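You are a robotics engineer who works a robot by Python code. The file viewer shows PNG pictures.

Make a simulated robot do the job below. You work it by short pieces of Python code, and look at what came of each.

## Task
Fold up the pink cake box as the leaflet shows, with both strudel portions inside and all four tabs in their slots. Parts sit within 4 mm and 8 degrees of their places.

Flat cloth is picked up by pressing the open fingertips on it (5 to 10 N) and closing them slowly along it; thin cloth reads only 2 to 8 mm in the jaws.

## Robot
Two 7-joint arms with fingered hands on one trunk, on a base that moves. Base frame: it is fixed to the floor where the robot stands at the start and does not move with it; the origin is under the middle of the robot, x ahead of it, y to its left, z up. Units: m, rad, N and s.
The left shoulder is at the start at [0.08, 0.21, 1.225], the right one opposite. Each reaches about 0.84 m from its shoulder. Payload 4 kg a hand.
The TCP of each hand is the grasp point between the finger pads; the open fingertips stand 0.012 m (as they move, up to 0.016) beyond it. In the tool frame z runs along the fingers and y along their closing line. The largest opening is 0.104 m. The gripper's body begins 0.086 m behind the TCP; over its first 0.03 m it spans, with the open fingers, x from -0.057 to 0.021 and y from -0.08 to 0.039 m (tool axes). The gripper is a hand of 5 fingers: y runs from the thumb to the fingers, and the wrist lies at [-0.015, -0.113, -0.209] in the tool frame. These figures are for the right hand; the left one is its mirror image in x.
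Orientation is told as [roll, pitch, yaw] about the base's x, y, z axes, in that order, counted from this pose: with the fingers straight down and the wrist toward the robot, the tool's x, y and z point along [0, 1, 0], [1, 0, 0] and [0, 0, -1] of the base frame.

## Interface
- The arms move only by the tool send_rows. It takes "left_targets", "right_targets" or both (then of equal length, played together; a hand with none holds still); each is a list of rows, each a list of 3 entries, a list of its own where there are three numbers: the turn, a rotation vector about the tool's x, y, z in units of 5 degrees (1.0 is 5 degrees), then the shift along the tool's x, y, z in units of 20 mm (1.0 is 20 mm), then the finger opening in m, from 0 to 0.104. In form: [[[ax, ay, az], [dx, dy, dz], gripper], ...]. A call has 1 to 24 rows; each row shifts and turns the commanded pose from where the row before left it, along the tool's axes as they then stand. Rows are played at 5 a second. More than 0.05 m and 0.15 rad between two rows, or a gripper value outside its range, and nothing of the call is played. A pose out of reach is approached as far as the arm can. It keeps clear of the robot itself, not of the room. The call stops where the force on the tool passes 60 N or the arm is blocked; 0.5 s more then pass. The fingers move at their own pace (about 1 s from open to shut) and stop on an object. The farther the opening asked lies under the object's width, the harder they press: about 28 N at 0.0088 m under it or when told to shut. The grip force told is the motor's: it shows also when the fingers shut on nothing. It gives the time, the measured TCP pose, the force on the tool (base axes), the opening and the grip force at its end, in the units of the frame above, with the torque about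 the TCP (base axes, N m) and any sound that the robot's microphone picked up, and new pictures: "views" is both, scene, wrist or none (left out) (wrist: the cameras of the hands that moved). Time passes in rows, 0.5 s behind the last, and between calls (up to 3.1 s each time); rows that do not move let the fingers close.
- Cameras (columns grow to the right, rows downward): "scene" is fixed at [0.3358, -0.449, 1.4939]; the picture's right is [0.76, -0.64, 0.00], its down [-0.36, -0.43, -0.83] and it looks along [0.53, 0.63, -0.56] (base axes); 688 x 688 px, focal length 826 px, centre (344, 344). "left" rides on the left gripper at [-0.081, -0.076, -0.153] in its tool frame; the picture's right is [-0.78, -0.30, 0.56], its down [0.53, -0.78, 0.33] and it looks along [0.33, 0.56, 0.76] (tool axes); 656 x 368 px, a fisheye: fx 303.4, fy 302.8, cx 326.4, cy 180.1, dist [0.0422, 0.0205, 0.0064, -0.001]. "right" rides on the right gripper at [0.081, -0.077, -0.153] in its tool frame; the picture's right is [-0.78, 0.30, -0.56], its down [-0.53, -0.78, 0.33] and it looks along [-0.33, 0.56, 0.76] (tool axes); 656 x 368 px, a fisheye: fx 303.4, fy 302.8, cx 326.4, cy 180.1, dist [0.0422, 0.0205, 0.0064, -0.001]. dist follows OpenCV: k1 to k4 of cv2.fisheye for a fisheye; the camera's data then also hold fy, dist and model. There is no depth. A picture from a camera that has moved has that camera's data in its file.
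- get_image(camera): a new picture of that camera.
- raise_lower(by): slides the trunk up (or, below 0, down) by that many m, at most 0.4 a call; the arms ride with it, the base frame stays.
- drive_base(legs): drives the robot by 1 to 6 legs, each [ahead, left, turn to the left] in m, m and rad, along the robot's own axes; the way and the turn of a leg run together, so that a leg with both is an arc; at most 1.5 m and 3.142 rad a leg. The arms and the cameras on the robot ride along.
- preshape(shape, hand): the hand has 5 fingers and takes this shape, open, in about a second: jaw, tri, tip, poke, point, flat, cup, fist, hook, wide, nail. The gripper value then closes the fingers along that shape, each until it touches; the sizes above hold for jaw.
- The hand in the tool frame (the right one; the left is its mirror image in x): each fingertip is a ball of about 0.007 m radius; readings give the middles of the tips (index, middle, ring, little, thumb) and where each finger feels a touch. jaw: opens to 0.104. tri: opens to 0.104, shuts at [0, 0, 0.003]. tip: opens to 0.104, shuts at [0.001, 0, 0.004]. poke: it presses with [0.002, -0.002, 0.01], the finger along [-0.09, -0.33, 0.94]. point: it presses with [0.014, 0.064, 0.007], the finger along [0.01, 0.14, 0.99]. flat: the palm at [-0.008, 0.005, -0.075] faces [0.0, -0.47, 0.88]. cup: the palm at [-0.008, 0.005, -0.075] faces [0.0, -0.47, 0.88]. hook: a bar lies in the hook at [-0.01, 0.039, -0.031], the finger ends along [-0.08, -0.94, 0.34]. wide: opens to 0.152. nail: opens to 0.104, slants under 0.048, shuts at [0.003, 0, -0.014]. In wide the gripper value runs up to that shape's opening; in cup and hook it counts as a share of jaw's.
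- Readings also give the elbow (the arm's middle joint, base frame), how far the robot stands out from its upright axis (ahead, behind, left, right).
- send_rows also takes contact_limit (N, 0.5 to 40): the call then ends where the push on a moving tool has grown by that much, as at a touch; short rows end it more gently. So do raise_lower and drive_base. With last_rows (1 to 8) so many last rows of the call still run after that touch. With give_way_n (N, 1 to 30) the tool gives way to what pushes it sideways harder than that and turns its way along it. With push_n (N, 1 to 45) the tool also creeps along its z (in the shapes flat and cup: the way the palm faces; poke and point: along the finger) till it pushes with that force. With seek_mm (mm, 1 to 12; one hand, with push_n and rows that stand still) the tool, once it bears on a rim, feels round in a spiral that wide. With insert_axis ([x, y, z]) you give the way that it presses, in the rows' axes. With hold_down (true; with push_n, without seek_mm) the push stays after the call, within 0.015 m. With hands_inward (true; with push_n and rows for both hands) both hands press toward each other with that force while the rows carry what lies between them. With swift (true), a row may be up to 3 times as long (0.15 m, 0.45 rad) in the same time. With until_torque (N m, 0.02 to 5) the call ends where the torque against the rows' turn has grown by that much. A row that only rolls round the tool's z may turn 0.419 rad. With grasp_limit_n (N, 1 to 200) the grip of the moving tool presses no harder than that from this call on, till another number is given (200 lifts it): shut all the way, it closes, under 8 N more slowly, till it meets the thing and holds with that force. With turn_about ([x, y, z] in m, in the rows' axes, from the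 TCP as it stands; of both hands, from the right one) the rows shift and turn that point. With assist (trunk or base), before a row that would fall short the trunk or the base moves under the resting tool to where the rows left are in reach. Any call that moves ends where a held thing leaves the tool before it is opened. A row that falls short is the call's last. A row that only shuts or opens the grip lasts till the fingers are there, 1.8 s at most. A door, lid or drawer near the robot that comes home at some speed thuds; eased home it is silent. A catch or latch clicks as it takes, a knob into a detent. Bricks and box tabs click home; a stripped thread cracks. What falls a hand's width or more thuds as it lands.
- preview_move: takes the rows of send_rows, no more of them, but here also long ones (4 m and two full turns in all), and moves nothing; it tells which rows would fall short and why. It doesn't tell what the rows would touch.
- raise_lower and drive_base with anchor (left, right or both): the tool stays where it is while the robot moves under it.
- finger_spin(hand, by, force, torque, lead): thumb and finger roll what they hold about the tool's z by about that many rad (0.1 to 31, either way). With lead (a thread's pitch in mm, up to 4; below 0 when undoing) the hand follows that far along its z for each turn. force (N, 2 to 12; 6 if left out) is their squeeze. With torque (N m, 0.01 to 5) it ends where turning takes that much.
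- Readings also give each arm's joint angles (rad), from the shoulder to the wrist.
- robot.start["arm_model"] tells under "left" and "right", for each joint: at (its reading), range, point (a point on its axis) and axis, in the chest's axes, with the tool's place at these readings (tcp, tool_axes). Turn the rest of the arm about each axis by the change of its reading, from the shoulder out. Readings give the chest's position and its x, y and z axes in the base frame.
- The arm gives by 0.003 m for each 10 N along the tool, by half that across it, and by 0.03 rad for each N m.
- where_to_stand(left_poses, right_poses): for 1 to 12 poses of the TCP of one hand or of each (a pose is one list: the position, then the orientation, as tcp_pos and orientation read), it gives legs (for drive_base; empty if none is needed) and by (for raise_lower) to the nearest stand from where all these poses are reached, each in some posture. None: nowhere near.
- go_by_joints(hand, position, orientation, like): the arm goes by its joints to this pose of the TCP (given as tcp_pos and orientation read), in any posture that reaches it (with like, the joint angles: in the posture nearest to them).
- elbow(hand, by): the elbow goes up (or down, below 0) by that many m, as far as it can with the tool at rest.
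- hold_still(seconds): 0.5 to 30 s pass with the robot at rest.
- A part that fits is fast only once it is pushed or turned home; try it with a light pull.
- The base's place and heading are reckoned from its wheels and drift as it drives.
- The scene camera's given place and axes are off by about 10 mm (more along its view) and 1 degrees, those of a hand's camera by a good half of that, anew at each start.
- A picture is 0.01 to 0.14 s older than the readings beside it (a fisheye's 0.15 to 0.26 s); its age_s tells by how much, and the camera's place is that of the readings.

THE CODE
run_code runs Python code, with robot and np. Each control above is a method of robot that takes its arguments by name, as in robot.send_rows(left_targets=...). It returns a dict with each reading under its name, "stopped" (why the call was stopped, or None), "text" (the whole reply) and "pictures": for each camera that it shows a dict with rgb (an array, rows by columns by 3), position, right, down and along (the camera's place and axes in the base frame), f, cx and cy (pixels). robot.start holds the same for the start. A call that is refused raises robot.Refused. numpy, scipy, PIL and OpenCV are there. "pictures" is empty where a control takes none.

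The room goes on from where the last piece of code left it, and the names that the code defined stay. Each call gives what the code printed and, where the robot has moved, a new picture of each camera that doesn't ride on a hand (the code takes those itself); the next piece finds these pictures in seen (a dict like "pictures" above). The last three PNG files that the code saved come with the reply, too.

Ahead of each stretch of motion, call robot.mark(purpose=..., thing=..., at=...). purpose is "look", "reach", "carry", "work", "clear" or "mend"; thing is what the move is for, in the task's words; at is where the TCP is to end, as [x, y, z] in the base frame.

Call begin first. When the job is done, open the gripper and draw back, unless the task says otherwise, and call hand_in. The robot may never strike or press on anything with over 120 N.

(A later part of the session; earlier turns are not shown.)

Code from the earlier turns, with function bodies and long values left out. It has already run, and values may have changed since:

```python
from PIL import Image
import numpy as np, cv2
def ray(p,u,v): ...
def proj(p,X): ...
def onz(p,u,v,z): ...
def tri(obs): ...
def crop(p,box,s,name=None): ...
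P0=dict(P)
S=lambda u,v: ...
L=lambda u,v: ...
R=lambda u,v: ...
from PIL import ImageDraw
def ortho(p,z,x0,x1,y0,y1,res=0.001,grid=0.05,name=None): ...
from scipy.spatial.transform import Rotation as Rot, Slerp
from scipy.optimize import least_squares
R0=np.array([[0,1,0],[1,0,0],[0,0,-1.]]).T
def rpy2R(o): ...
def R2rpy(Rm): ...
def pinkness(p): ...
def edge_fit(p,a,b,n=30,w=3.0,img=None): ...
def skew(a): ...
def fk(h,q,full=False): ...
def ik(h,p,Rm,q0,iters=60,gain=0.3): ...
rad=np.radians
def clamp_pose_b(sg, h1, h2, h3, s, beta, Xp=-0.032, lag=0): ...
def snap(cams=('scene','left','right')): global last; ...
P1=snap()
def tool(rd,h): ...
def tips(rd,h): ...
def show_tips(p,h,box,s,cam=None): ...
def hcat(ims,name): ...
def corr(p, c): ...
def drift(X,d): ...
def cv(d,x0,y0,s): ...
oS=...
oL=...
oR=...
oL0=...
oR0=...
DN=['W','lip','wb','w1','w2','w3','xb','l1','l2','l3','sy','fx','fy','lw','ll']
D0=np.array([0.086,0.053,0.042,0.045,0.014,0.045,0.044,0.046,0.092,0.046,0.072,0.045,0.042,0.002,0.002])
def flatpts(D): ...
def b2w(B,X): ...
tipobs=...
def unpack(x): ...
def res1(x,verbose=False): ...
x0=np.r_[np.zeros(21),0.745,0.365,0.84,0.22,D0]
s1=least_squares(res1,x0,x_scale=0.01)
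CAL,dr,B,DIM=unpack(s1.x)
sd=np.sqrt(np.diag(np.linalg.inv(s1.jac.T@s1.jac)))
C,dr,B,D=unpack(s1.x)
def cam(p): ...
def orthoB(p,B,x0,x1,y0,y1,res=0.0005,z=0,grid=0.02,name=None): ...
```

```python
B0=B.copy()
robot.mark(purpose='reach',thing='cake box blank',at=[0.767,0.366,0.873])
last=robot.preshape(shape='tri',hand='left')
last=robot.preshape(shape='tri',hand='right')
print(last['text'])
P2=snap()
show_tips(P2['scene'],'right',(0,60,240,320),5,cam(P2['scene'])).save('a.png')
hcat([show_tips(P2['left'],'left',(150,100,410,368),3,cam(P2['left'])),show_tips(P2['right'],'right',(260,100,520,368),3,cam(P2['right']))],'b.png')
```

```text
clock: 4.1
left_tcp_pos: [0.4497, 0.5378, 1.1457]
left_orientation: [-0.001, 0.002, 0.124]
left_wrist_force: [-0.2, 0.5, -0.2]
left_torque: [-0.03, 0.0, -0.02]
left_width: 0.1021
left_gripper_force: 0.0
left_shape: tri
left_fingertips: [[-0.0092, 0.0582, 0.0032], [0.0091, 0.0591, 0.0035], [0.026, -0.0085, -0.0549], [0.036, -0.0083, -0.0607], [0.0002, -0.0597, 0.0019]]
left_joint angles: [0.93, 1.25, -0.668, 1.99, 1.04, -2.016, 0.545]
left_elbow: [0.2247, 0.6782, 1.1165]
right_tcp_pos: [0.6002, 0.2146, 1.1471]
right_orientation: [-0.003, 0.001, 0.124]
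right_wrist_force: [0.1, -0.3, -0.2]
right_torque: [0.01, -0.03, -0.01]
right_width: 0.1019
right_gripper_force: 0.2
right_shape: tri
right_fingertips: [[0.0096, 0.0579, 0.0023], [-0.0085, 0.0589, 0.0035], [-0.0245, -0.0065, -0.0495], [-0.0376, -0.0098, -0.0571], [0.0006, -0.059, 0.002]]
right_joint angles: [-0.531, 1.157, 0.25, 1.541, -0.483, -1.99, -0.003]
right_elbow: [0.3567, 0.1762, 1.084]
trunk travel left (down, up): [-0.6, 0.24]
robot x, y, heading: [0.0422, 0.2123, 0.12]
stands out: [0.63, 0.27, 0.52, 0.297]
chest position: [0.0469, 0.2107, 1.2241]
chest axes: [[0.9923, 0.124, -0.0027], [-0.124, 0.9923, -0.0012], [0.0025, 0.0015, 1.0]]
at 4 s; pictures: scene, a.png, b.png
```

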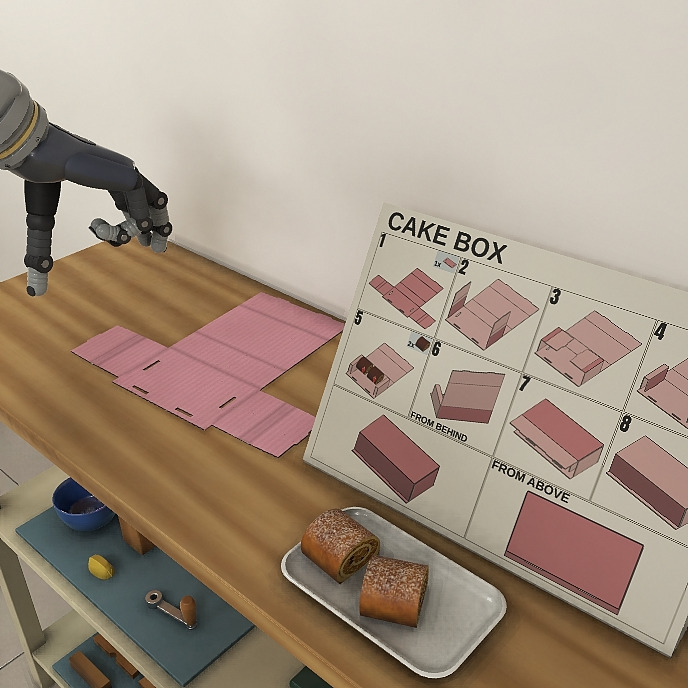

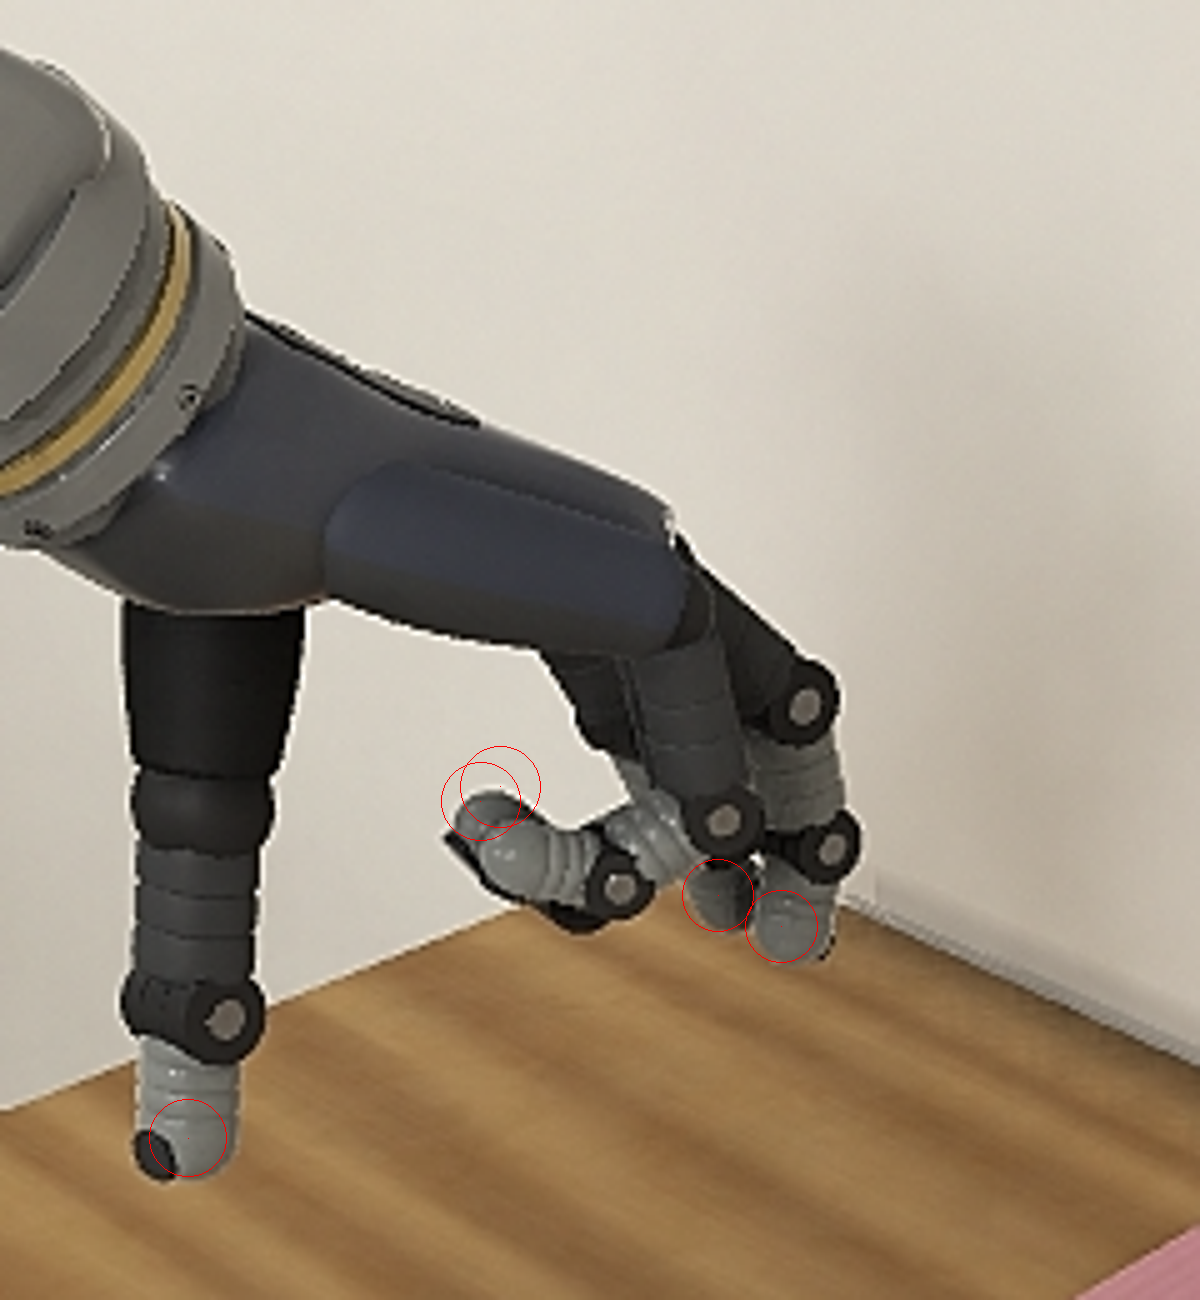

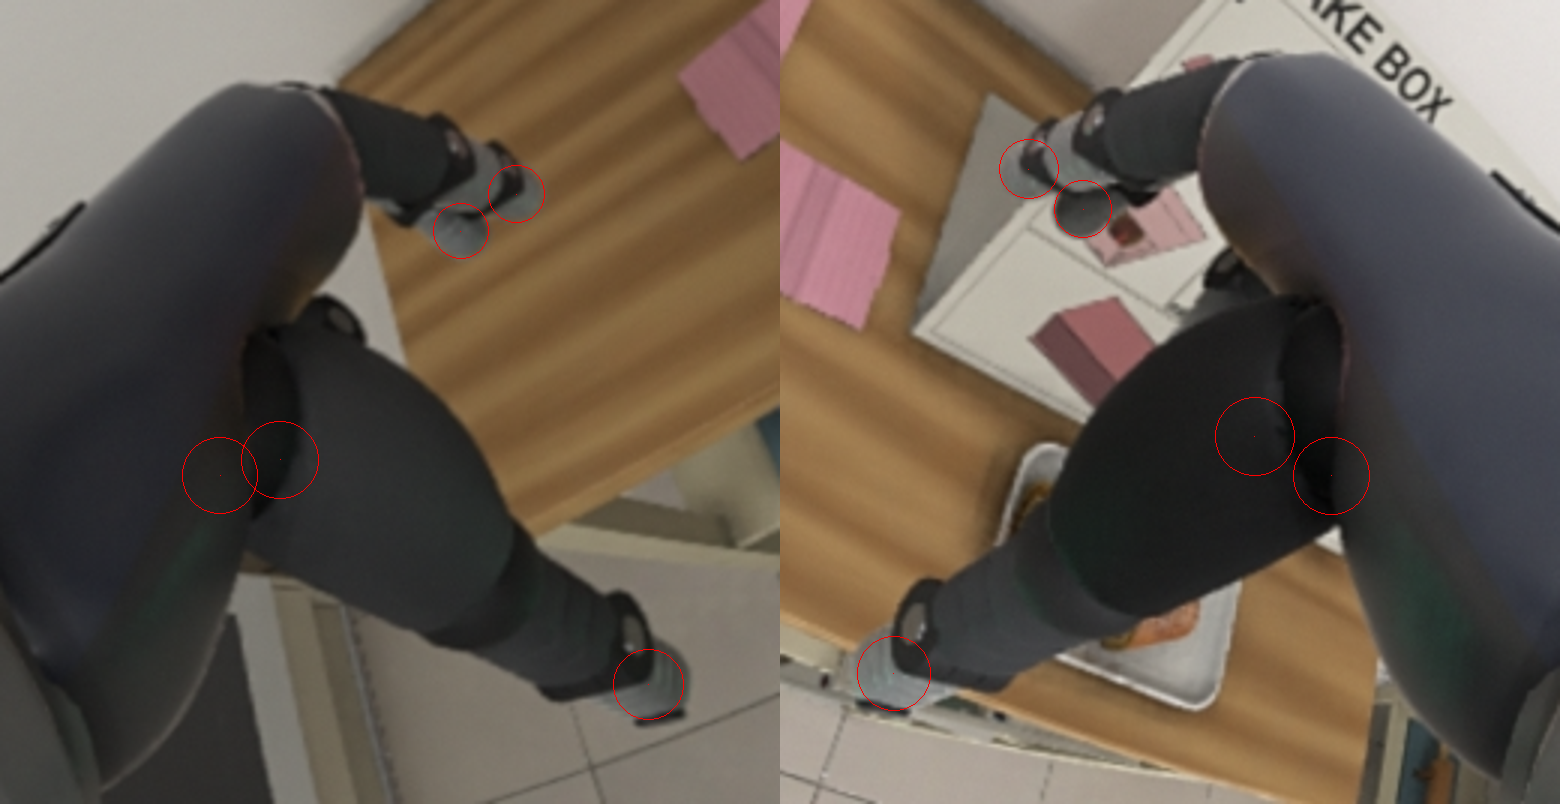

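```python
TY=0.1277; NV=np.array([np.cos(TY),np.sin(TY),0]); TV=np.array([-np.sin(TY),np.cos(TY),0]); EDGE=0.6005; ZV=np.array([0,0,1.])
def nt(p): p=np.asarray(p); return np.array([p@NV-EDGE,p@TV,p[2]])
def Rz(a): return Rot.from_euler('z',a).as_matrix()
BT=np.r_[((EDGE+0.013)*NV+0.205*TV)[:2],0.862,TY]
W_,W1,W2,W3=0.0843,0.045,0.0142,0.0443
def pose_w(B,p,Rm): return b2w(B,p),Rz(B[3])@Rm
def w2b(B,X): return (np.asarray(X,float)-B[:3])@Rz(B[3])
def dvec(sg,t): return np.array([0,sg*np.cos(t),np.sin(t)])
def nvec(sg,t): return np.array([0,-sg*np.sin(t),np.cos(t)])
def wing_R(sg,t,beta):
    y=-nvec(sg,t); z=np.cos(rad(beta))*np.array([1.,0,0])+np.sin(rad(beta))*dvec(sg,t)
    return np.stack([np.cross(y,z),y,z],1)
ZH=-0.0008  # hinge height against the card's top face
def push_pose(sg,th,lag,w,beta=15,r=0.090,Xi=-0.032,gap=0.0):
    t=rad(th); Rm=wing_R(sg,t+rad(lag),beta)
    idx=np.array([Xi,sg*W_,ZH])+r*dvec(sg,t)-(0.0078+gap)*nvec(sg,t)
    return idx-Rm@np.array([-sg*0.009,w/2+0.007,0.003]),Rm
def chest(rd): return np.array(rd['chest position']),np.array(rd['chest axes']).T
def ikw(h,p,Rm,q0,rd=None):
    c,C=chest(rd or last); q,e,pts=ik(h,C.T@(p-c),C.T@Rm,q0); return q,e,pts@C.T+c
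def fkw(h,q,rd=None):
    c,C=chest(rd or last); T,Rt,pts,_=fk(h,q,True); return C@T+c,C@Rt,pts@C.T+c
def handpts(h):
    m=1 if h=='right' else -1
    return np.array([[0,0.06,0.011],[0,-0.06,0.011],[m*0.024,0.04,-0.086],[-m*0.058,0.04,-0.086],[-m*0.05,0.03,-0.03],[m*0.1,-0.085,-0.153],[-m*0.058,-0.08,-0.11]])
def jpath(h,q0,q1,n=10):
    for s in np.linspace(0,1,n+1):
        T,Rt,pts=fkw(h,np.array(q0)*(1-s)+np.array(q1)*s)
        H=handpts(h)@Rt.T+T; N=np.array([nt(x) for x in H])
        print('%.1f'%s,'tcp',nt(T).round(3),'max n',N[:,0].max().round(3),'min z',N[:,2].min().round(3),'t',N[:,1].min().round(2),N[:,1].max().round(2),'wrist',nt(pts[5]).round(2),'elbow',nt(pts[3]).round(2))
p,Rm=push_pose(-1,0,35,0.04,gap=0.008); pR,RR=pose_w(BT,p+[-0.06,0,0],Rm)
print(nt(pR),R2rpy(RR))
for seed in [[-0.8,0.1,0.2,1.4,1.8,1.1,0.8],[-0.5,0.4,0.3,1.4,1.6,1.1,0.8],[-0.2,0.6,0.3,1.5,1.2,1.1,0.8]]:
    q,e,pts=ikw('right',pR,RR,seed); print(q.round(2),e)
    jpath('right',last['right_joint angles'],q)
print(robot.where_to_stand(right_poses=[list(pR)+list(R2rpy(RR))])['text'])
```

```text
[-0.07956841  0.05394376  0.86208546] [ 1.83259571  0.95993109 -1.44309633]
[-0.62 -0.09 -0.18  1.56  1.92  1.36  0.96] 4.663084857676131e-16
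0.0 tcp [0.02  0.134 1.148] max n 0.08 min z 1.137 t 0.08 0.23 wrist [-0.09  0.12  1.36] elbow [-0.22  0.13  1.09]
0.1 tcp [0.064 0.201 1.138] max n 0.124 min z 1.113 t 0.12 0.27 wrist [-0.09  0.14  1.31] elbow [-0.24  0.12  1.05]
0.2 tcp [0.076 0.277 1.138] max n 0.132 min z 1.103 t 0.17 0.29 wrist [-0.09  0.16  1.26] elbow [-0.26  0.11  1.02]
0.3 tcp [0.062 0.341 1.148] max n 0.115 min z 1.108 t 0.21 0.36 wrist [-0.09  0.17  1.22] elbow [-0.28  0.1   1.  ]
0.4 tcp [0.038 0.376 1.166] max n 0.09 min z 1.119 t 0.25 0.39 wrist [-0.1   0.18  1.17] elbow [-0.31  0.08  0.97]
0.5 tcp [0.02  0.375 1.18 ] max n 0.073 min z 1.094 t 0.26 0.4 wrist [-0.12  0.19  1.12] elbow [-0.34  0.06  0.96]
0.6 tcp [0.016 0.341 1.176] max n 0.073 min z 1.07 t 0.22 0.37 wrist [-0.14  0.2   1.07] elbow [-0.37  0.05  0.94]
0.7 tcp [0.023 0.281 1.14 ] max n 0.079 min z 1.039 t 0.17 0.32 wrist [-0.17  0.2   1.03] elbow [-0.4   0.03  0.93]
0.8 tcp [0.023 0.208 1.067] max n 0.072 min z 0.96 t 0.12 0.25 wrist [-0.2   0.19  0.99] elbow [-0.43  0.    0.92]
0.9 tcp [-0.007  0.13   0.966] max n 0.027 min z 0.868 t 0.08 0.21 wrist [-0.24  0.19  0.95] elbow [-0.46 -0.02  0.92]
1.0 tcp [-0.08   0.054  0.862] max n -0.069 min z 0.784 t 0.02 0.17 wrist [-0.28  0.18  0.92] elbow [-0.49 -0.04  0.93]
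[-0.61 -0.09 -0.19  1.56  1.92  1.36  0.96] 5.836290269551923e-17
0.0 tcp [0.02  0.134 1.148] max n 0.08 min z 1.137 t 0.08 0.23 wrist [-0.09  0.12  1.36] elbow [-0.22  0.13  1.09]
0.1 tcp [0.064 0.201 1.138] max n 0.124 min z 1.113 t 0.12 0.26 wrist [-0.09  0.14  1.31] elbow [-0.24  0.12  1.05]
0.2 tcp [0.076 0.277 1.138] max n 0.132 min z 1.103 t 0.17 0.29 wrist [-0.09  0.16  1.26] elbow [-0.26  0.11  1.02]
0.3 tcp [0.062 0.34  1.148] max n 0.115 min z 1.108 t 0.21 0.36 wrist [-0.09  0.17  1.22] elbow [-0.28  0.1   1.  ]
0.4 tcp [0.038 0.375 1.166] max n 0.09 min z 1.119 t 0.25 0.39 wrist [-0.1   0.18  1.17] elbow [-0.31  0.08  0.97]
0.5 tcp [0.02  0.375 1.18 ] max n 0.074 min z 1.094 t 0.26 0.4 wrist [-0.12  0.19  1.12] elbow [-0.34  0.06  0.96]
0.6 tcp [0.016 0.34  1.176] max n 0.073 min z 1.07 t 0.22 0.37 wrist [-0.14  0.2   1.07] elbow [-0.37  0.05  0.94]
0.7 tcp [0.023 0.281 1.14 ] max n 0.08 min z 1.039 t 0.17 0.32 wrist [-0.17  0.2   1.03] elbow [-0.4   0.03  0.93]
0.8 tcp [0.023 0.208 1.067] max n 0.072 min z 0.961 t 0.12 0.25 wrist [-0.2   0.19  0.99] elbow [-0.43  0.    0.92]
0.9 tcp [-0.007  0.129  0.966] max n 0.027 min z 0.868 t 0.08 0.21 wrist [-0.24  0.19  0.95] elbow [-0.46 -0.02  0.92]
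1.0 tcp [-0.08   0.054  0.862] max n -0.069 min z 0.784 t 0.02 0.17 wrist [-0.28  0.18  0.92] elbow [-0.49 -0.04  0.93]
[-0.58 -0.1  -0.22  1.56  1.92  1.35  0.96] 2.6492067356515663e-16
0.0 tcp [0.02  0.134 1.148] max n 0.08 min z 1.137 t 0.08 0.23 wrist [-0.09  0.12  1.36] elbow [-0.22  0.13  1.09]
0.1 tcp [0.064 0.2   1.138] max n 0.124 min z 1.113 t 0.12 0.26 wrist [-0.09  0.14  1.31] elbow [-0.24  0.12  1.05]
0.2 tcp [0.077 0.275 1.138] max n 0.133 min z 1.103 t 0.16 0.29 wrist [-0.09  0.16  1.26] elbow [-0.26  0.11  1.02]
0.3 tcp [0.064 0.338 1.148] max n 0.117 min z 1.107 t 0.21 0.35 wrist [-0.09  0.17  1.22] elbow [-0.28  0.09  1.  ]
0.4 tcp [0.04  0.373 1.164] max n 0.092 min z 1.118 t 0.25 0.38 wrist [-0.1   0.18  1.17] elbow [-0.31  0.08  0.97]
0.5 tcp [0.022 0.373 1.179] max n 0.075 min z 1.094 t 0.26 0.4 wrist [-0.12  0.19  1.12] elbow [-0.34  0.06  0.96]
0.6 tcp [0.018 0.339 1.175] max n 0.074 min z 1.069 t 0.21 0.37 wrist [-0.14  0.19  1.07] elbow [-0.37  0.04  0.94]
0.7 tcp [0.024 0.28  1.14 ] max n 0.08 min z 1.039 t 0.17 0.32 wrist [-0.17  0.19  1.03] elbow [-0.4   0.02  0.93]
0.8 tcp [0.023 0.206 1.067] max n 0.073 min z 0.961 t 0.12 0.25 wrist [-0.2   0.19  0.99] elbow [-0.43  0.    0.92]
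0.9 tcp [-0.006  0.128  0.966] max n 0.028 min z 0.869 t 0.08 0.21 wrist [-0.24  0.18  0.95] elbow [-0.46 -0.02  0.92]
1.0 tcp [-0.08   0.054  0.862] max n -0.069 min z 0.784 t 0.02 0.17 wrist [-0.28  0.18  0.92] elbow [-0.49 -0.04  0.93]
legs: []
by: 0.0
at 4 s; pictures: scene
```

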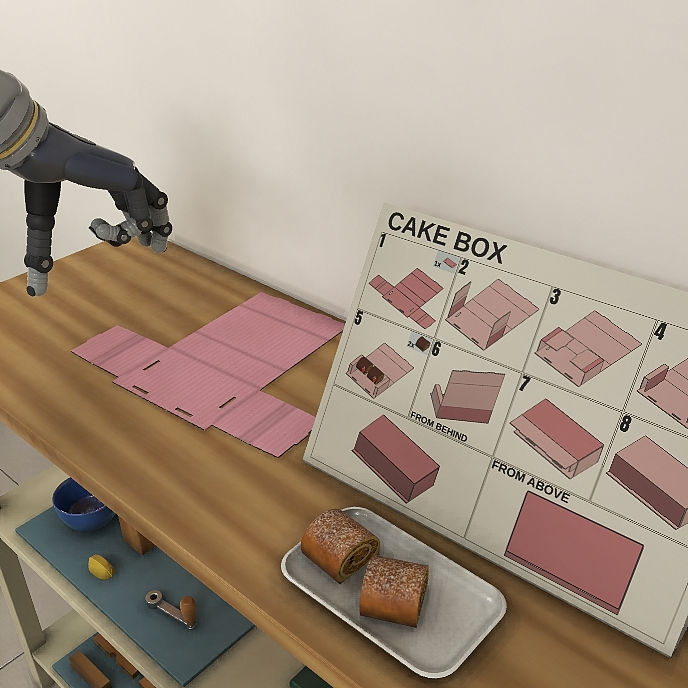

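```python
def tool_R(sg,t,beta,thumb_in=True):
    y=-nvec(sg,t)*(1 if thumb_in else -1); z=np.cos(rad(beta))*np.array([1.,0,0])+np.sin(rad(beta))*dvec(sg,t)
    return np.stack([np.cross(y,z),y,z],1)
def chain(sg,h1,h2,h3):
    a1,a2,a3=rad(h1),rad(h1+h2),rad(h1+h2+h3)
    p1=np.array([0,sg*W_,ZH]);p2=p1+W1*dvec(sg,a1);p3=p2+W2*dvec(sg,a2)
    return p1,p2,p3,p3+W3*dvec(sg,a3),a3
def clamp_pose(sg,h1,h2,h3,s=0.022,beta=10,Xp=-0.031):
    p1,p2,p3,p4,a3=chain(sg,h1,h2,h3); Rm=tool_R(sg,a3,beta)
    return p3+s*dvec(sg,a3)+[Xp,0,0]-Rm[:,2]*0.003,Rm
def thumb_push(sg,th,lag,w,beta=0,r=0.085,Xi=-0.030,gap=0):
    t=rad(th); Rm=tool_R(sg,t+rad(lag),beta,False)
    c=np.array([Xi,sg*W_,ZH])+r*dvec(sg,t)-(0.0078+gap)*nvec(sg,t)
    return c-Rm@np.array([0,-w/2-0.0075,0.0025]),Rm
def finger_push(sg,th,lag,w,beta=0,r=0.090,Xi=-0.031,gap=0):
    t=rad(th); Rm=tool_R(sg,t+rad(lag),beta)
    c=np.array([Xi,sg*W_,ZH])+r*dvec(sg,t)-(0.0078+gap)*nvec(sg,t)
    return c-Rm@np.array([-sg*0.009,w/2+0.007,0.003]),Rm
seq=[('R2',thumb_push(-1,a,l,0.03)) for a,l in [(0,20),(45,5),(90,-5),(115,-15)]]
seq+=[('L2',finger_push(1,a,l,0.04)) for a,l in [(0,40),(45,20),(90,0),(115,0)]]
seq+=[('L3',clamp_pose(1,90,a,0,beta=0)) for a in [0,40,80,115]]
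seq+=[('R3',clamp_pose(-1,90,a,0)) for a in [0,40,80,115]]
seq+=[('R4',clamp_pose(-1,90,90,a)) for a in [25,50,75]]
seq+=[('L4',clamp_pose(1,90,90,a,beta=0)) for a in [0,25,50,75]]
for tb in [0.205,0.175]:
    Bt=np.r_[((EDGE+0.013)*NV+tb*TV)[:2],0.862,TY]; q=np.array([-0.2,0.1,0,1.2,-0.3,0.9,-0.3]); print(tb)
    for nm,(p,Rm) in seq:
        pw,Rw=pose_w(Bt,p,Rm); q,e,pts=ikw('right',pw,Rw,q)
        print(nm,q.round(2),round(e,3),'elbow',nt(pts[3]).round(2),'wrist',nt(pts[5]).round(2))
print(nt(last['chest position']))
```

```text
0.205
R2 [-0.13 -0.06  0.11  1.03 -0.21  1.22 -0.21] 0.0 elbow [-0.49 -0.01  0.93] wrist [-0.23 -0.01  0.77]
R2 [-0.17 -0.18  0.19  1.46 -0.65  0.87 -0.26] 0.0 elbow [-0.52 -0.02  0.93] wrist [-0.23 -0.02  0.87]
R2 [-0.43 -0.19  0.24  1.76 -1.4   0.46 -0.04] 0.0 elbow [-0.52 -0.04  0.93] wrist [-0.23  0.02  0.95]
R2 [-0.39 -0.15  0.07  1.79 -2.07  0.36  0.36] 0.0 elbow [-0.51 -0.03  0.93] wrist [-0.23  0.06  0.97]
L2 [ 1.49 -1.15 -1.11  1.29 -2.68  0.25 -1.04] 0.002 elbow [-0.49  0.27  1.11] wrist [-0.23  0.29  0.96]
L2 [ 1.34 -0.92 -1.29  1.52 -2.56  0.49 -0.41] 0.0 elbow [-0.52  0.22  1.05] wrist [-0.23  0.23  0.98]
L2 [ 1.01 -0.25 -1.41  1.62 -1.86  0.25  0.04] 0.0 elbow [-0.51  0.05  0.93] wrist [-0.23  0.16  0.96]
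L2 [ 0.88 -0.23 -1.17  1.45 -0.76  0.54 -0.66] 0.0 elbow [-0.51  0.04  0.93] wrist [-0.23  0.13  0.89]
L3 [ 1.32 -0.07 -1.96  1.59  0.29 -0.05 -1.93] 0.0 elbow [-0.47  0.    0.92] wrist [-0.23  0.18  0.96]
L3 [ 1.14 -0.24 -1.52  1.31 -0.38  0.67 -0.85] 0.0 elbow [-0.5   0.05  0.93] wrist [-0.23  0.17  0.87]
L3 [ 1.56 -0.5  -1.56  0.87 -0.41  1.26 -0.43] 0.0 elbow [-0.47  0.13  0.96] wrist [-0.23  0.22  0.8 ]
L3 [ 1.87 -0.67 -1.57  0.42 -0.34  1.62 -0.08] 0.002 elbow [-0.42  0.18  0.99] wrist [-0.23  0.29  0.78]
R3 [ 1.38 -0.57 -1.52  1.21  0.61  1.09  0.57] 0.0 elbow [-0.5   0.15  0.97] wrist [-0.22  0.23  0.89]
R3 [ 1.48 -0.47 -1.5   1.01  0.12  1.26  0.39] 0.0 elbow [-0.48  0.13  0.96] wrist [-0.22  0.2   0.82]
R3 [ 1.42 -0.27 -1.5   1.01 -0.15  1.24  0.04] 0.0 elbow [-0.48  0.07  0.94] wrist [-0.22  0.13  0.79]
R3 [ 0.75 -0.12 -0.88  1.18 -0.39  1.01 -0.2 ] 0.0 elbow [-0.5   0.01  0.93] wrist [-0.22  0.06  0.81]
R4 [ 0.63 -0.12 -0.79  1.2  -0.36  0.99 -0.22] 0.0 elbow [-0.5   0.01  0.93] wrist [-0.22  0.06  0.82]
R4 [ 0.52 -0.17 -0.55  1.4  -0.87  0.82 -0.14] 0.0 elbow [-0.52  0.02  0.93] wrist [-0.22  0.03  0.86]
R4 [ 0.34 -0.19 -0.37  1.59 -1.39  0.66  0.02] 0.0 elbow [-0.52  0.01  0.93] wrist [-0.22  0.02  0.91]
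L4 [-0.48  0.32 -0.63  0.75  0.94  1.5  -0.78] 0.0 elbow [-0.38  0.02  0.93] wrist [-0.23  0.24  0.79]
L4 [-1.13  0.49  0.55  0.48  0.55  1.61 -0.28] 0.0 elbow [-0.41  0.11  0.95] wrist [-0.23  0.29  0.79]
L4 [-1.21  0.72  1.27  0.3   0.13  1.67  0.15] 0.0 elbow [-0.4   0.18  1.  ] wrist [-0.23  0.34  0.8 ]
L4 [-1.25  0.79  1.21  0.33  0.44  1.61  0.42] 0.0 elbow [-0.4   0.19  1.01] wrist [-0.23  0.38  0.84]
0.175
R2 [-0.06 -0.05  0.17  1.02 -0.32  1.25 -0.1 ] 0.0 elbow [-0.49 -0.01  0.93] wrist [-0.23 -0.04  0.77]
R2 [-0.1  -0.16  0.24  1.45 -0.75  0.94 -0.14] 0.0 elbow [-0.52 -0.01  0.93] wrist [-0.23 -0.05  0.87]
R2 [-0.33 -0.2   0.27  1.76 -1.42  0.58 -0.02] 0.0 elbow [-0.53 -0.03  0.93] wrist [-0.23 -0.01  0.95]
R2 [-0.43 -0.18  0.21  1.81 -1.92  0.44  0.24] 0.0 elbow [-0.52 -0.04  0.93] wrist [-0.23  0.03  0.97]
L2 [ 1.47 -1.14 -1.08  1.39 -2.72  0.34 -0.98] 0.0 elbow [-0.49  0.26  1.11] wrist [-0.23  0.26  0.96]
L2 [ 1.33 -0.88 -1.25  1.6  -2.55  0.57 -0.38] 0.0 elbow [-0.53  0.22  1.04] wrist [-0.23  0.2   0.98]
L2 [ 0.75 -0.19 -1.13  1.67 -1.81  0.28  0.07] 0.0 elbow [-0.51  0.02  0.93] wrist [-0.23  0.13  0.96]
L2 [ 0.72 -0.22 -0.94  1.49 -0.84  0.58 -0.54] 0.0 elbow [-0.52  0.03  0.93] wrist [-0.23  0.1   0.89]
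L3 [ 0.67 -0.1  -1.2   1.64 -1.94  0.13  0.28] 0.0 elbow [-0.49 -0.    0.93] wrist [-0.23  0.15  0.96]
L3 [ 0.92 -0.19 -1.27  1.36 -0.39  0.67 -0.78] 0.0 elbow [-0.5   0.03  0.93] wrist [-0.23  0.14  0.87]
L3 [ 1.49 -0.43 -1.52  0.95 -0.36  1.22 -0.39] 0.0 elbow [-0.48  0.12  0.95] wrist [-0.23  0.19  0.8 ]
L3 [ 1.77 -0.61 -1.57  0.58 -0.24  1.53 -0.03] 0.0 elbow [-0.44  0.16  0.98] wrist [-0.23  0.26  0.78]
R3 [ 1.32 -0.5  -1.47  1.29  0.7   1.04  0.54] 0.0 elbow [-0.51  0.13  0.96] wrist [-0.22  0.2   0.89]
R3 [ 1.4  -0.38 -1.48  1.08  0.22  1.22  0.38] 0.0 elbow [-0.49  0.1   0.95] wrist [-0.22  0.17  0.82]
R3 [ 0.99 -0.01 -1.41  1.05  0.3   1.24 -0.12] 0.0 elbow [-0.47 -0.01  0.92] wrist [-0.22  0.1   0.79]
R3 [ 0.7  -0.13 -0.72  1.19 -0.49  1.05 -0.09] 0.0 elbow [-0.5   0.02  0.93] wrist [-0.22  0.03  0.81]
R4 [ 0.61 -0.13 -0.65  1.22 -0.48  1.03 -0.09] 0.0 elbow [-0.5   0.01  0.93] wrist [-0.22  0.03  0.82]
R4 [ 0.51 -0.17 -0.43  1.4  -0.94  0.89 -0.05] 0.0 elbow [-0.51  0.02  0.93] wrist [-0.22 -0.    0.86]
R4 [ 0.35 -0.19 -0.27  1.59 -1.42  0.76  0.06] 0.0 elbow [-0.52  0.01  0.93] wrist [-0.22 -0.01  0.91]
L4 [-0.28  0.24 -0.75  0.84  0.88  1.46 -0.75] 0.0 elbow [-0.39 -0.01  0.93] wrist [-0.23  0.21  0.79]
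L4 [-0.98  0.36  0.19  0.63  0.79  1.59 -0.34] 0.0 elbow [-0.41  0.07  0.94] wrist [-0.23  0.26  0.79]
L4 [-1.22  0.54  0.75  0.51  0.67  1.6   0.05] 0.0 elbow [-0.42  0.13  0.96] wrist [-0.23  0.31  0.8 ]
L4 [-1.3   0.62  0.86  0.55  0.85  1.55  0.31] 0.0 elbow [-0.42  0.15  0.97] wrist [-0.23  0.35  0.84]
[-0.52714857  0.20301149  1.2241    ]
at 4 s; pictures: none, as the robot has not moved
```

```python
def Rx(a): return Rot.from_euler('x',a).as_matrix()
def Ry(a): return Rot.from_euler('y',a).as_matrix()
def ori(roll,pitch,yaw=0): return Rz(rad(yaw))@Rx(rad(roll))@Ry(-rad(pitch))@R0
def to_rows(h,poses,start=None):
    p,Rm=start or tool(last,h); rows=[]
    for q,Q,g in poses:
        rv=Rot.from_matrix(Rm.T@Q).as_rotvec(); d=Rm.T@(q-p)
        rows.append([list(map(float,rv/rad(5))),list(map(float,d/0.02)),float(np.clip(g,0,0.104))]); p,Rm=q,Q
    return rows
def ease(n,a=0.25):
    s=(np.arange(n)+0.5)/n; v=np.minimum(1,np.minimum(s,1-s)/a+0.15) if a>0 else np.ones(n); return np.cumsum(v)/v.sum()
from scipy.interpolate import CubicSpline, PchipInterpolator
from scipy.spatial.transform import RotationSpline
def through(keys,n,a=0.25,ts=None):
    # keys: (p,R,grip), the first is the start; a flowing path in n rows
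    Pp=np.array([k[0] for k in keys]); Rr=Rot.from_matrix(np.array([k[1] for k in keys])); G=np.array([k[2] for k in keys])
    if ts is None:
        d=[max(np.linalg.norm(Pp[i+1]-Pp[i]),(Rr[i].inv()*Rr[i+1]).magnitude()/3,1e-3) for i in range(len(keys)-1)]; ts=np.r_[0,np.cumsum(d)]
    ts=np.array(ts,float)/ts[-1]; s=np.clip(ease(n,a),0,1)
    pp=PchipInterpolator(ts,Pp)(s); rr=Slerp(ts,Rr)(s).as_matrix(); gg=np.interp(s,ts,G)
    return list(zip(pp,rr,gg))
def cur(h,g=None):
    p,Rm=tool(last,h); return (p,Rm,GRIP[h] if g is None else g)
GRIP={'left':0.104,'right':0.104}
def mx(rows): return round(max(np.linalg.norm(r[1]) for r in rows)*0.02,4),round(max(np.linalg.norm(r[0]) for r in rows)*rad(5),3)
def args(left,right):
    kw={}
    if left is not None: kw['left_targets']=to_rows('left',left)
    if right is not None: kw['right_targets']=to_rows('right',right)
    return kw
def prev(left=None,right=None):
    kw=args(left,right); print({k:mx(v) for k,v in kw.items()}); print(robot.preview_move(**kw)['text'])
def brief(r,hands=('left','right')):
    print('t',r.get('clock'),'stopped:',r['stopped'])
    for h in hands:
        if h+'_tcp_pos' in r: print(' ',h,'nt',nt(r[h+'_tcp_pos']).round(4),'F',r[h+'_wrist_force'],'T',r[h+'_torque'],'w',r[h+'_width'],'grip',r[h+'_gripper_force'],'q',r[h+'_joint angles'])
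    known=('clock','tcp_pos','orientation','wrist_force','_torque','_width','gripper_force','_shape','fingertips:','joint angles','elbow','trunk travel','robot x','stands out','chest')
    for l in r['text'].split('\n'):
        if not any(k in l.split(':')[0]+':' for k in known): print('  >',l)
def go(left=None,right=None,**k):
    global last
    r=robot.send_rows(**args(left,right),**k); last={**last,**r}
    for h,t in (('left',left),('right',right)):
        if t is not None:
            GRIP[h]=t[-1][2]; p,Rm=tool(last,h); print(' ',h,'miss mm',((p-t[-1][0])*1000).round(1),'deg',np.degrees(Rot.from_matrix(Rm@t[-1][1].T).as_rotvec()).round(1))
    brief(r); return r
def at_tip(B,c,Rm,off,g):  # pose with the tool point off at c (box frame)
    return (*pose_w(B,np.array(c)-Rm@np.array(off),Rm),g)
RL=ori(-15,5)
Lpre=(*pose_w(B0,[0.022,0.0,0.030],RL),0.020)
Rwait=at_tip(BT,[-0.085,-0.180,-0.016],ori(25,38),[0,-0.0325,0.0025],0.05)
N=18
Lk=[cur('left'),(b2w(B0,[-0.09,0.10,0.17]),Rz(B0[3])@ori(-10,3,-2),0.06),Lpre]
Rk=[cur('right'),(Rwait[0]+[0.01,0.01,0.11],Rz(TY)@ori(17,25),0.06),Rwait]
Lp=[cur('left')]*2+through(Lk,N-2); Rp=through(Rk,N-3)+[Rwait]*3
prev(Lp,Rp)
for h,pp in (('left',Lp),('right',Rp)):
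    q=last[h+'_joint angles']
    for p,Rm,g in pp[1::2]:
        q,e,pts=ikw(h,p,Rm,q); print(h,nt(p).round(3),q.round(2),round(e,3))
```

```text
{'left_targets': (np.float64(0.0344), np.float64(0.027)), 'right_targets': (np.float64(0.0285), np.float64(0.065))}
every row is in reach
left fingertips at the last pose, as now bent (base frame): [[0.827, 0.371, 0.898], [0.824, 0.388, 0.893], [0.748, 0.401, 0.94], [0.745, 0.413, 0.943], [0.711, 0.352, 0.887]]
right fingertips at the last pose, as now bent (base frame): [[0.593, 0.085, 0.9], [0.596, 0.069, 0.892], [0.514, 0.043, 0.887], [0.509, 0.03, 0.886], [0.498, 0.095, 0.832]]
left [-0.086  0.476  1.146] [ 1.28  1.65 -1.07  1.99  1.43 -1.51  0.71] 0.0
left [-0.064  0.462  1.136] [ 1.2   1.64 -1.13  1.95  1.37 -1.47  0.76] 0.0
left [-0.018  0.43   1.11 ] [ 1.04  1.58 -1.22  1.85  1.23 -1.4   0.83] 0.0
left [0.031 0.396 1.078] [ 0.88  1.49 -1.29  1.71  1.09 -1.33  0.88] 0.0
left [0.077 0.364 1.042] [ 0.73  1.37 -1.3   1.55  0.94 -1.25  0.89] 0.0
left [0.12  0.332 1.002] [ 0.57  1.24 -1.25  1.35  0.8  -1.17  0.86] 0.0
left [0.161 0.302 0.957] [ 0.39  1.14 -1.14  1.12  0.67 -1.05  0.81] 0.0
left [0.194 0.277 0.913] [ 0.22  1.09 -1.03  0.85  0.6  -0.89  0.76] 0.0
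left [0.209 0.265 0.892] [ 0.12  1.08 -0.94  0.7   0.57 -0.81  0.71] 0.0
right [0.014 0.119 1.132] [-1.09  1.56  1.15  1.66 -1.23 -1.4  -0.51] 0.0
right [-0.003  0.084  1.096] [-1.11  1.48  1.26  1.89 -1.   -1.35 -0.69] 0.0
right [-0.018  0.054  1.054] [-1.1   1.35  1.44  2.07 -0.65 -1.33 -0.85] 0.0
right [-0.03   0.032  1.009] [-1.11  1.01  1.59  2.15 -0.18 -1.35 -0.8 ] 0.0
right [-0.039  0.023  0.962] [-1.28  0.77  1.87  2.12  0.25 -1.19 -0.79] 0.0
right [-0.045  0.017  0.911] [-1.39  0.76  2.19  2.    0.63 -1.05 -1.06] 0.0
right [-0.048  0.016  0.874] [-1.4   0.76  2.34  1.86  0.89 -1.03 -1.28] 0.0
right [-0.048  0.016  0.866] [-1.4   0.75  2.36  1.82  0.94 -1.02 -1.32] 0.0
right [-0.048  0.016  0.866] [-1.4   0.75  2.36  1.82  0.94 -1.02 -1.32] 0.0
at 4 s; pictures: scene
```

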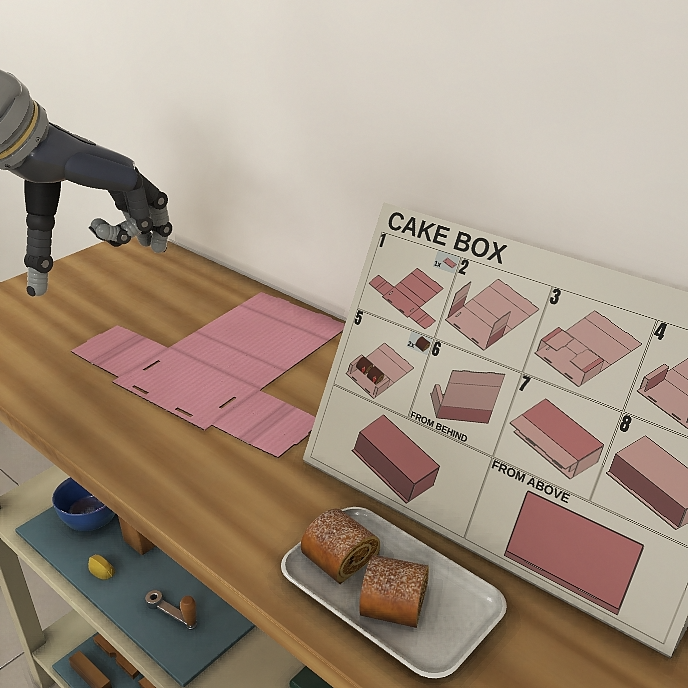

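```python
Rwait=at_tip(BT,[-0.095,-0.180,-0.004],ori(25,38),[0,-0.0325,0.0025],0.05)
Rk=[cur('right'),(Rwait[0]+[0.01,0.01,0.11],Rz(TY)@ori(17,25),0.06),Rwait]
Rp=through(Rk,N-3)+[Rwait]*3
robot.mark(purpose='reach',thing='cake box blank',at=list(Lpre[0]-[0,0,0.02]))
r=go(Lp,Rp)
print(last['left_fingertips'],last['right_fingertips']); print(w2b(B0,tips(last,'left')).round(4))
P3=snap()
for c,n in zip(['left','right'],'ab'): crop(P3[c],(0,0,656,368),2,n+'.png')
```

```text
left miss mm [0.3 0.1 3. ] deg [-0.2 -0.  -0.2]
  right miss mm [-0.2 -0.5 -0.5] deg [-0.2  0.  -0.2]
t 9.1 stopped: None
  left nt [0.2092 0.2653 0.895 ] F [0.1, -0.3, -0.2] T [0.04, -0.01, 0.02] w 0.0194 grip 0.0 q [0.152, 1.117, -1.072, 0.714, 0.649, -0.785, 0.768]
  right nt [-0.0581  0.0153  0.8774] F [0.0, 0.2, 0.1] T [0.04, 0.0, -0.03] w 0.0498 grip 0.0 q [-0.506, -0.419, 0.44, 1.885, 0.316, -0.169, 0.3]
  > left joints allow a turn about the tool's z of: [0.873, -0.873]
  > right joints allow a turn about the tool's z of: [0.0, -2.269]
[[-0.0091, 0.0168, 0.0044], [0.0092, 0.0175, 0.0044], [0.025, -0.0063, -0.0552], [0.0358, -0.0081, -0.0611], [0.0002, -0.0182, 0.0031]] [[0.0076, 0.0322, 0.0046], [-0.0087, 0.031, 0.0037], [-0.025, -0.0068, -0.0555], [-0.0351, -0.0076, -0.061], [0.0004, -0.0332, 0.0034]]
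[[ 0.0394 -0.0096  0.0326]
 [ 0.0402  0.008   0.0278]
 [ 0.0114  0.0384  0.079 ]
 [ 0.0091  0.0504  0.0816]
 [ 0.0045 -0.001   0.0285]]
at 9 s; pictures: scene, a.png, b.png
```

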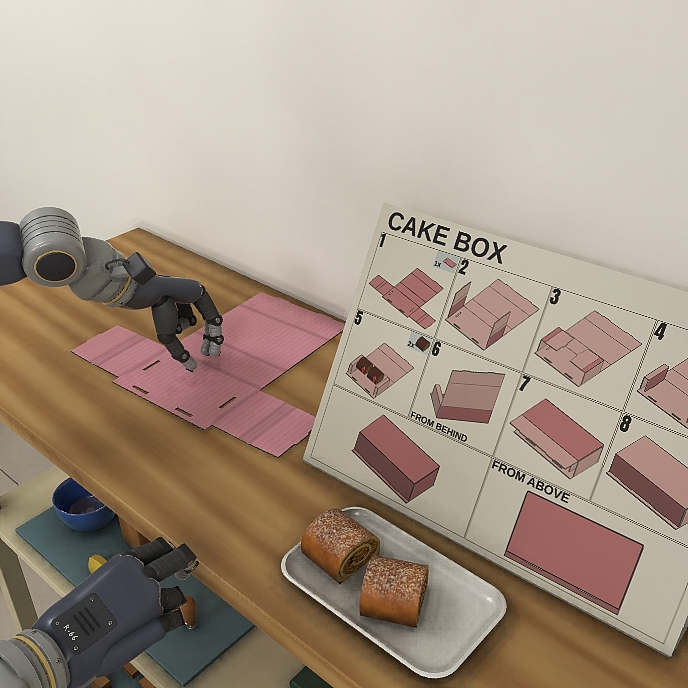

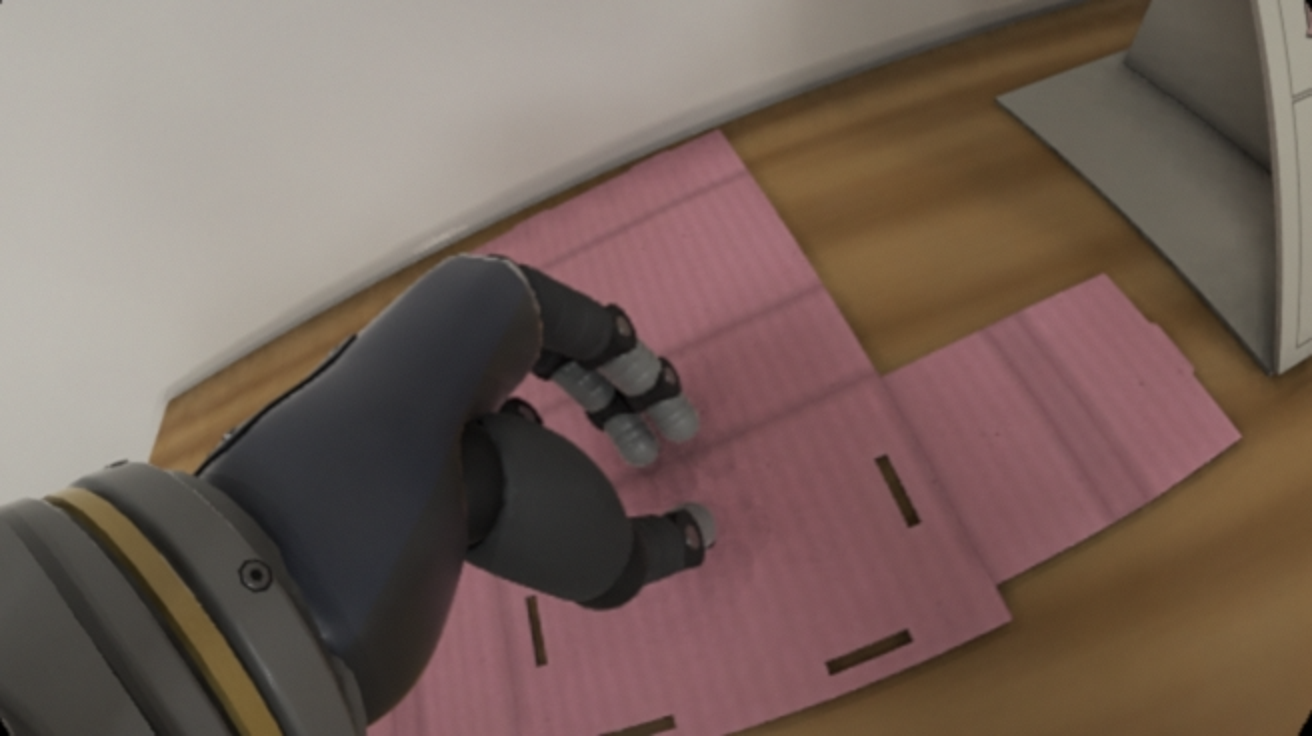

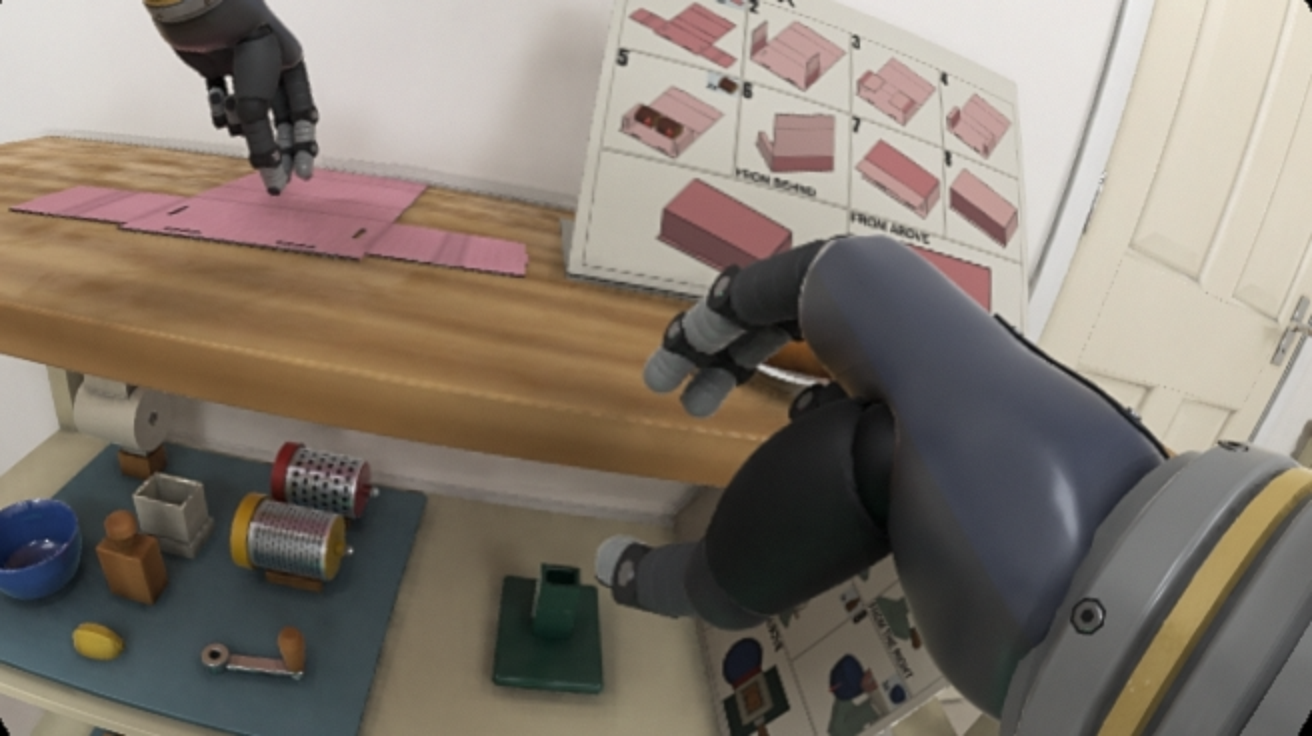

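```python
XB,L1,L2,L3=0.046,0.049,0.092,0.0475
def box_polys(hR=(0,0,0),hL=(0,0,0),lid=(0,0,0),z0=0.0):
    out={'base':np.array([[-0.055,-W_,0],[-0.055,W_,0],[XB,W_,0],[XB,-W_,0]])}
    for sg,hh,n in ((-1,hR,'R'),(1,hL,'L')):
        p1,p2,p3,p4,a3=chain(sg,*hh); ex=np.array([1.,0,0]); up=np.array([0,0,-ZH])
        for nm,a,b,hw in (('o',p1,p2,0.0425),('s',p2,p3,0.042),('i',p3,p4,0.041)):
            t=b-a; t/=np.linalg.norm(t); nn=np.cross(ex,t)*sg*0.0008*FACE
            out[nm+n]=np.array([a-hw*ex,b-hw*ex,b+hw*ex,a+hw*ex])+nn
        p5=p4+0.0025*dvec(sg,a3); out['t'+n]=np.array([p4-0.012*ex,p5-0.011*ex,p5+0.011*ex,p4+0.012*ex])
        out['slot'+n]=np.array([[-.0135,sg*.068,0],[-.0135,sg*.072,0],[.0135,sg*.072,0],[.0135,sg*.068,0]])
        out['fs'+n]=np.array([[-.0475,sg*.0263,0],[-.0475,sg*.0533,0],[-.0435,sg*.0533,0],[-.0435,sg*.0263,0]])
    p=np.array([XB,0,ZH]);a=0;ey=np.array([0,0.084,0])
    for nm,l,h in zip(('back','lid','flap'),(L1,L2,L3),lid):
        a+=rad(h); q=p+l*np.array([np.cos(a),0,np.sin(a)]); out[nm]=np.array([p-ey,q-ey,q+ey,p+ey]); p=q
    return out
FACE=0
def overlay(p,B,polys,box=None,s=2,hands=('left','right'),col='lime'):
    H,Wd=p['rgb'].shape[:2]; box=box or (0,0,Wd,H); im=crop(p,box,s); d=ImageDraw.Draw(im); c=cam(p)
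    for k,P_ in polys.items():
        X=b2w(B,P_)
        for i in range(len(X)):
            seg=X[i]+(X[(i+1)%len(X)]-X[i])*np.linspace(0,1,9)[:,None]
            if ((seg-c['position'])@c['along']).min()<0.01: continue
            u=(proj(c,seg)-box[:2])*s; d.line([tuple(x) for x in u],fill=col)
    for h in hands:
        for X in tips(p['read'],h)[[0,1,4]]:
            if (X-c['position'])@c['along']<0.01: continue
            u=(proj(c,X)-box[:2])*s; r=0.007/np.linalg.norm(X-c['position'])*c['f']*s
            d.ellipse([u[0]-r,u[1]-r,u[0]+r,u[1]+r],outline='red')
    return im
overlay(P3['left'],B0,box_polys(),(230,40,656,368),3.5).save('a.png')
overlay(P3['right'],B0,box_polys(),(0,40,380,310),4).save('b.png')
overlay(P3['scene'],B0,box_polys(),(60,280,360,620),4).save('c.png')
```

```text
at 9 s; pictures: a.png, b.png, c.png
```

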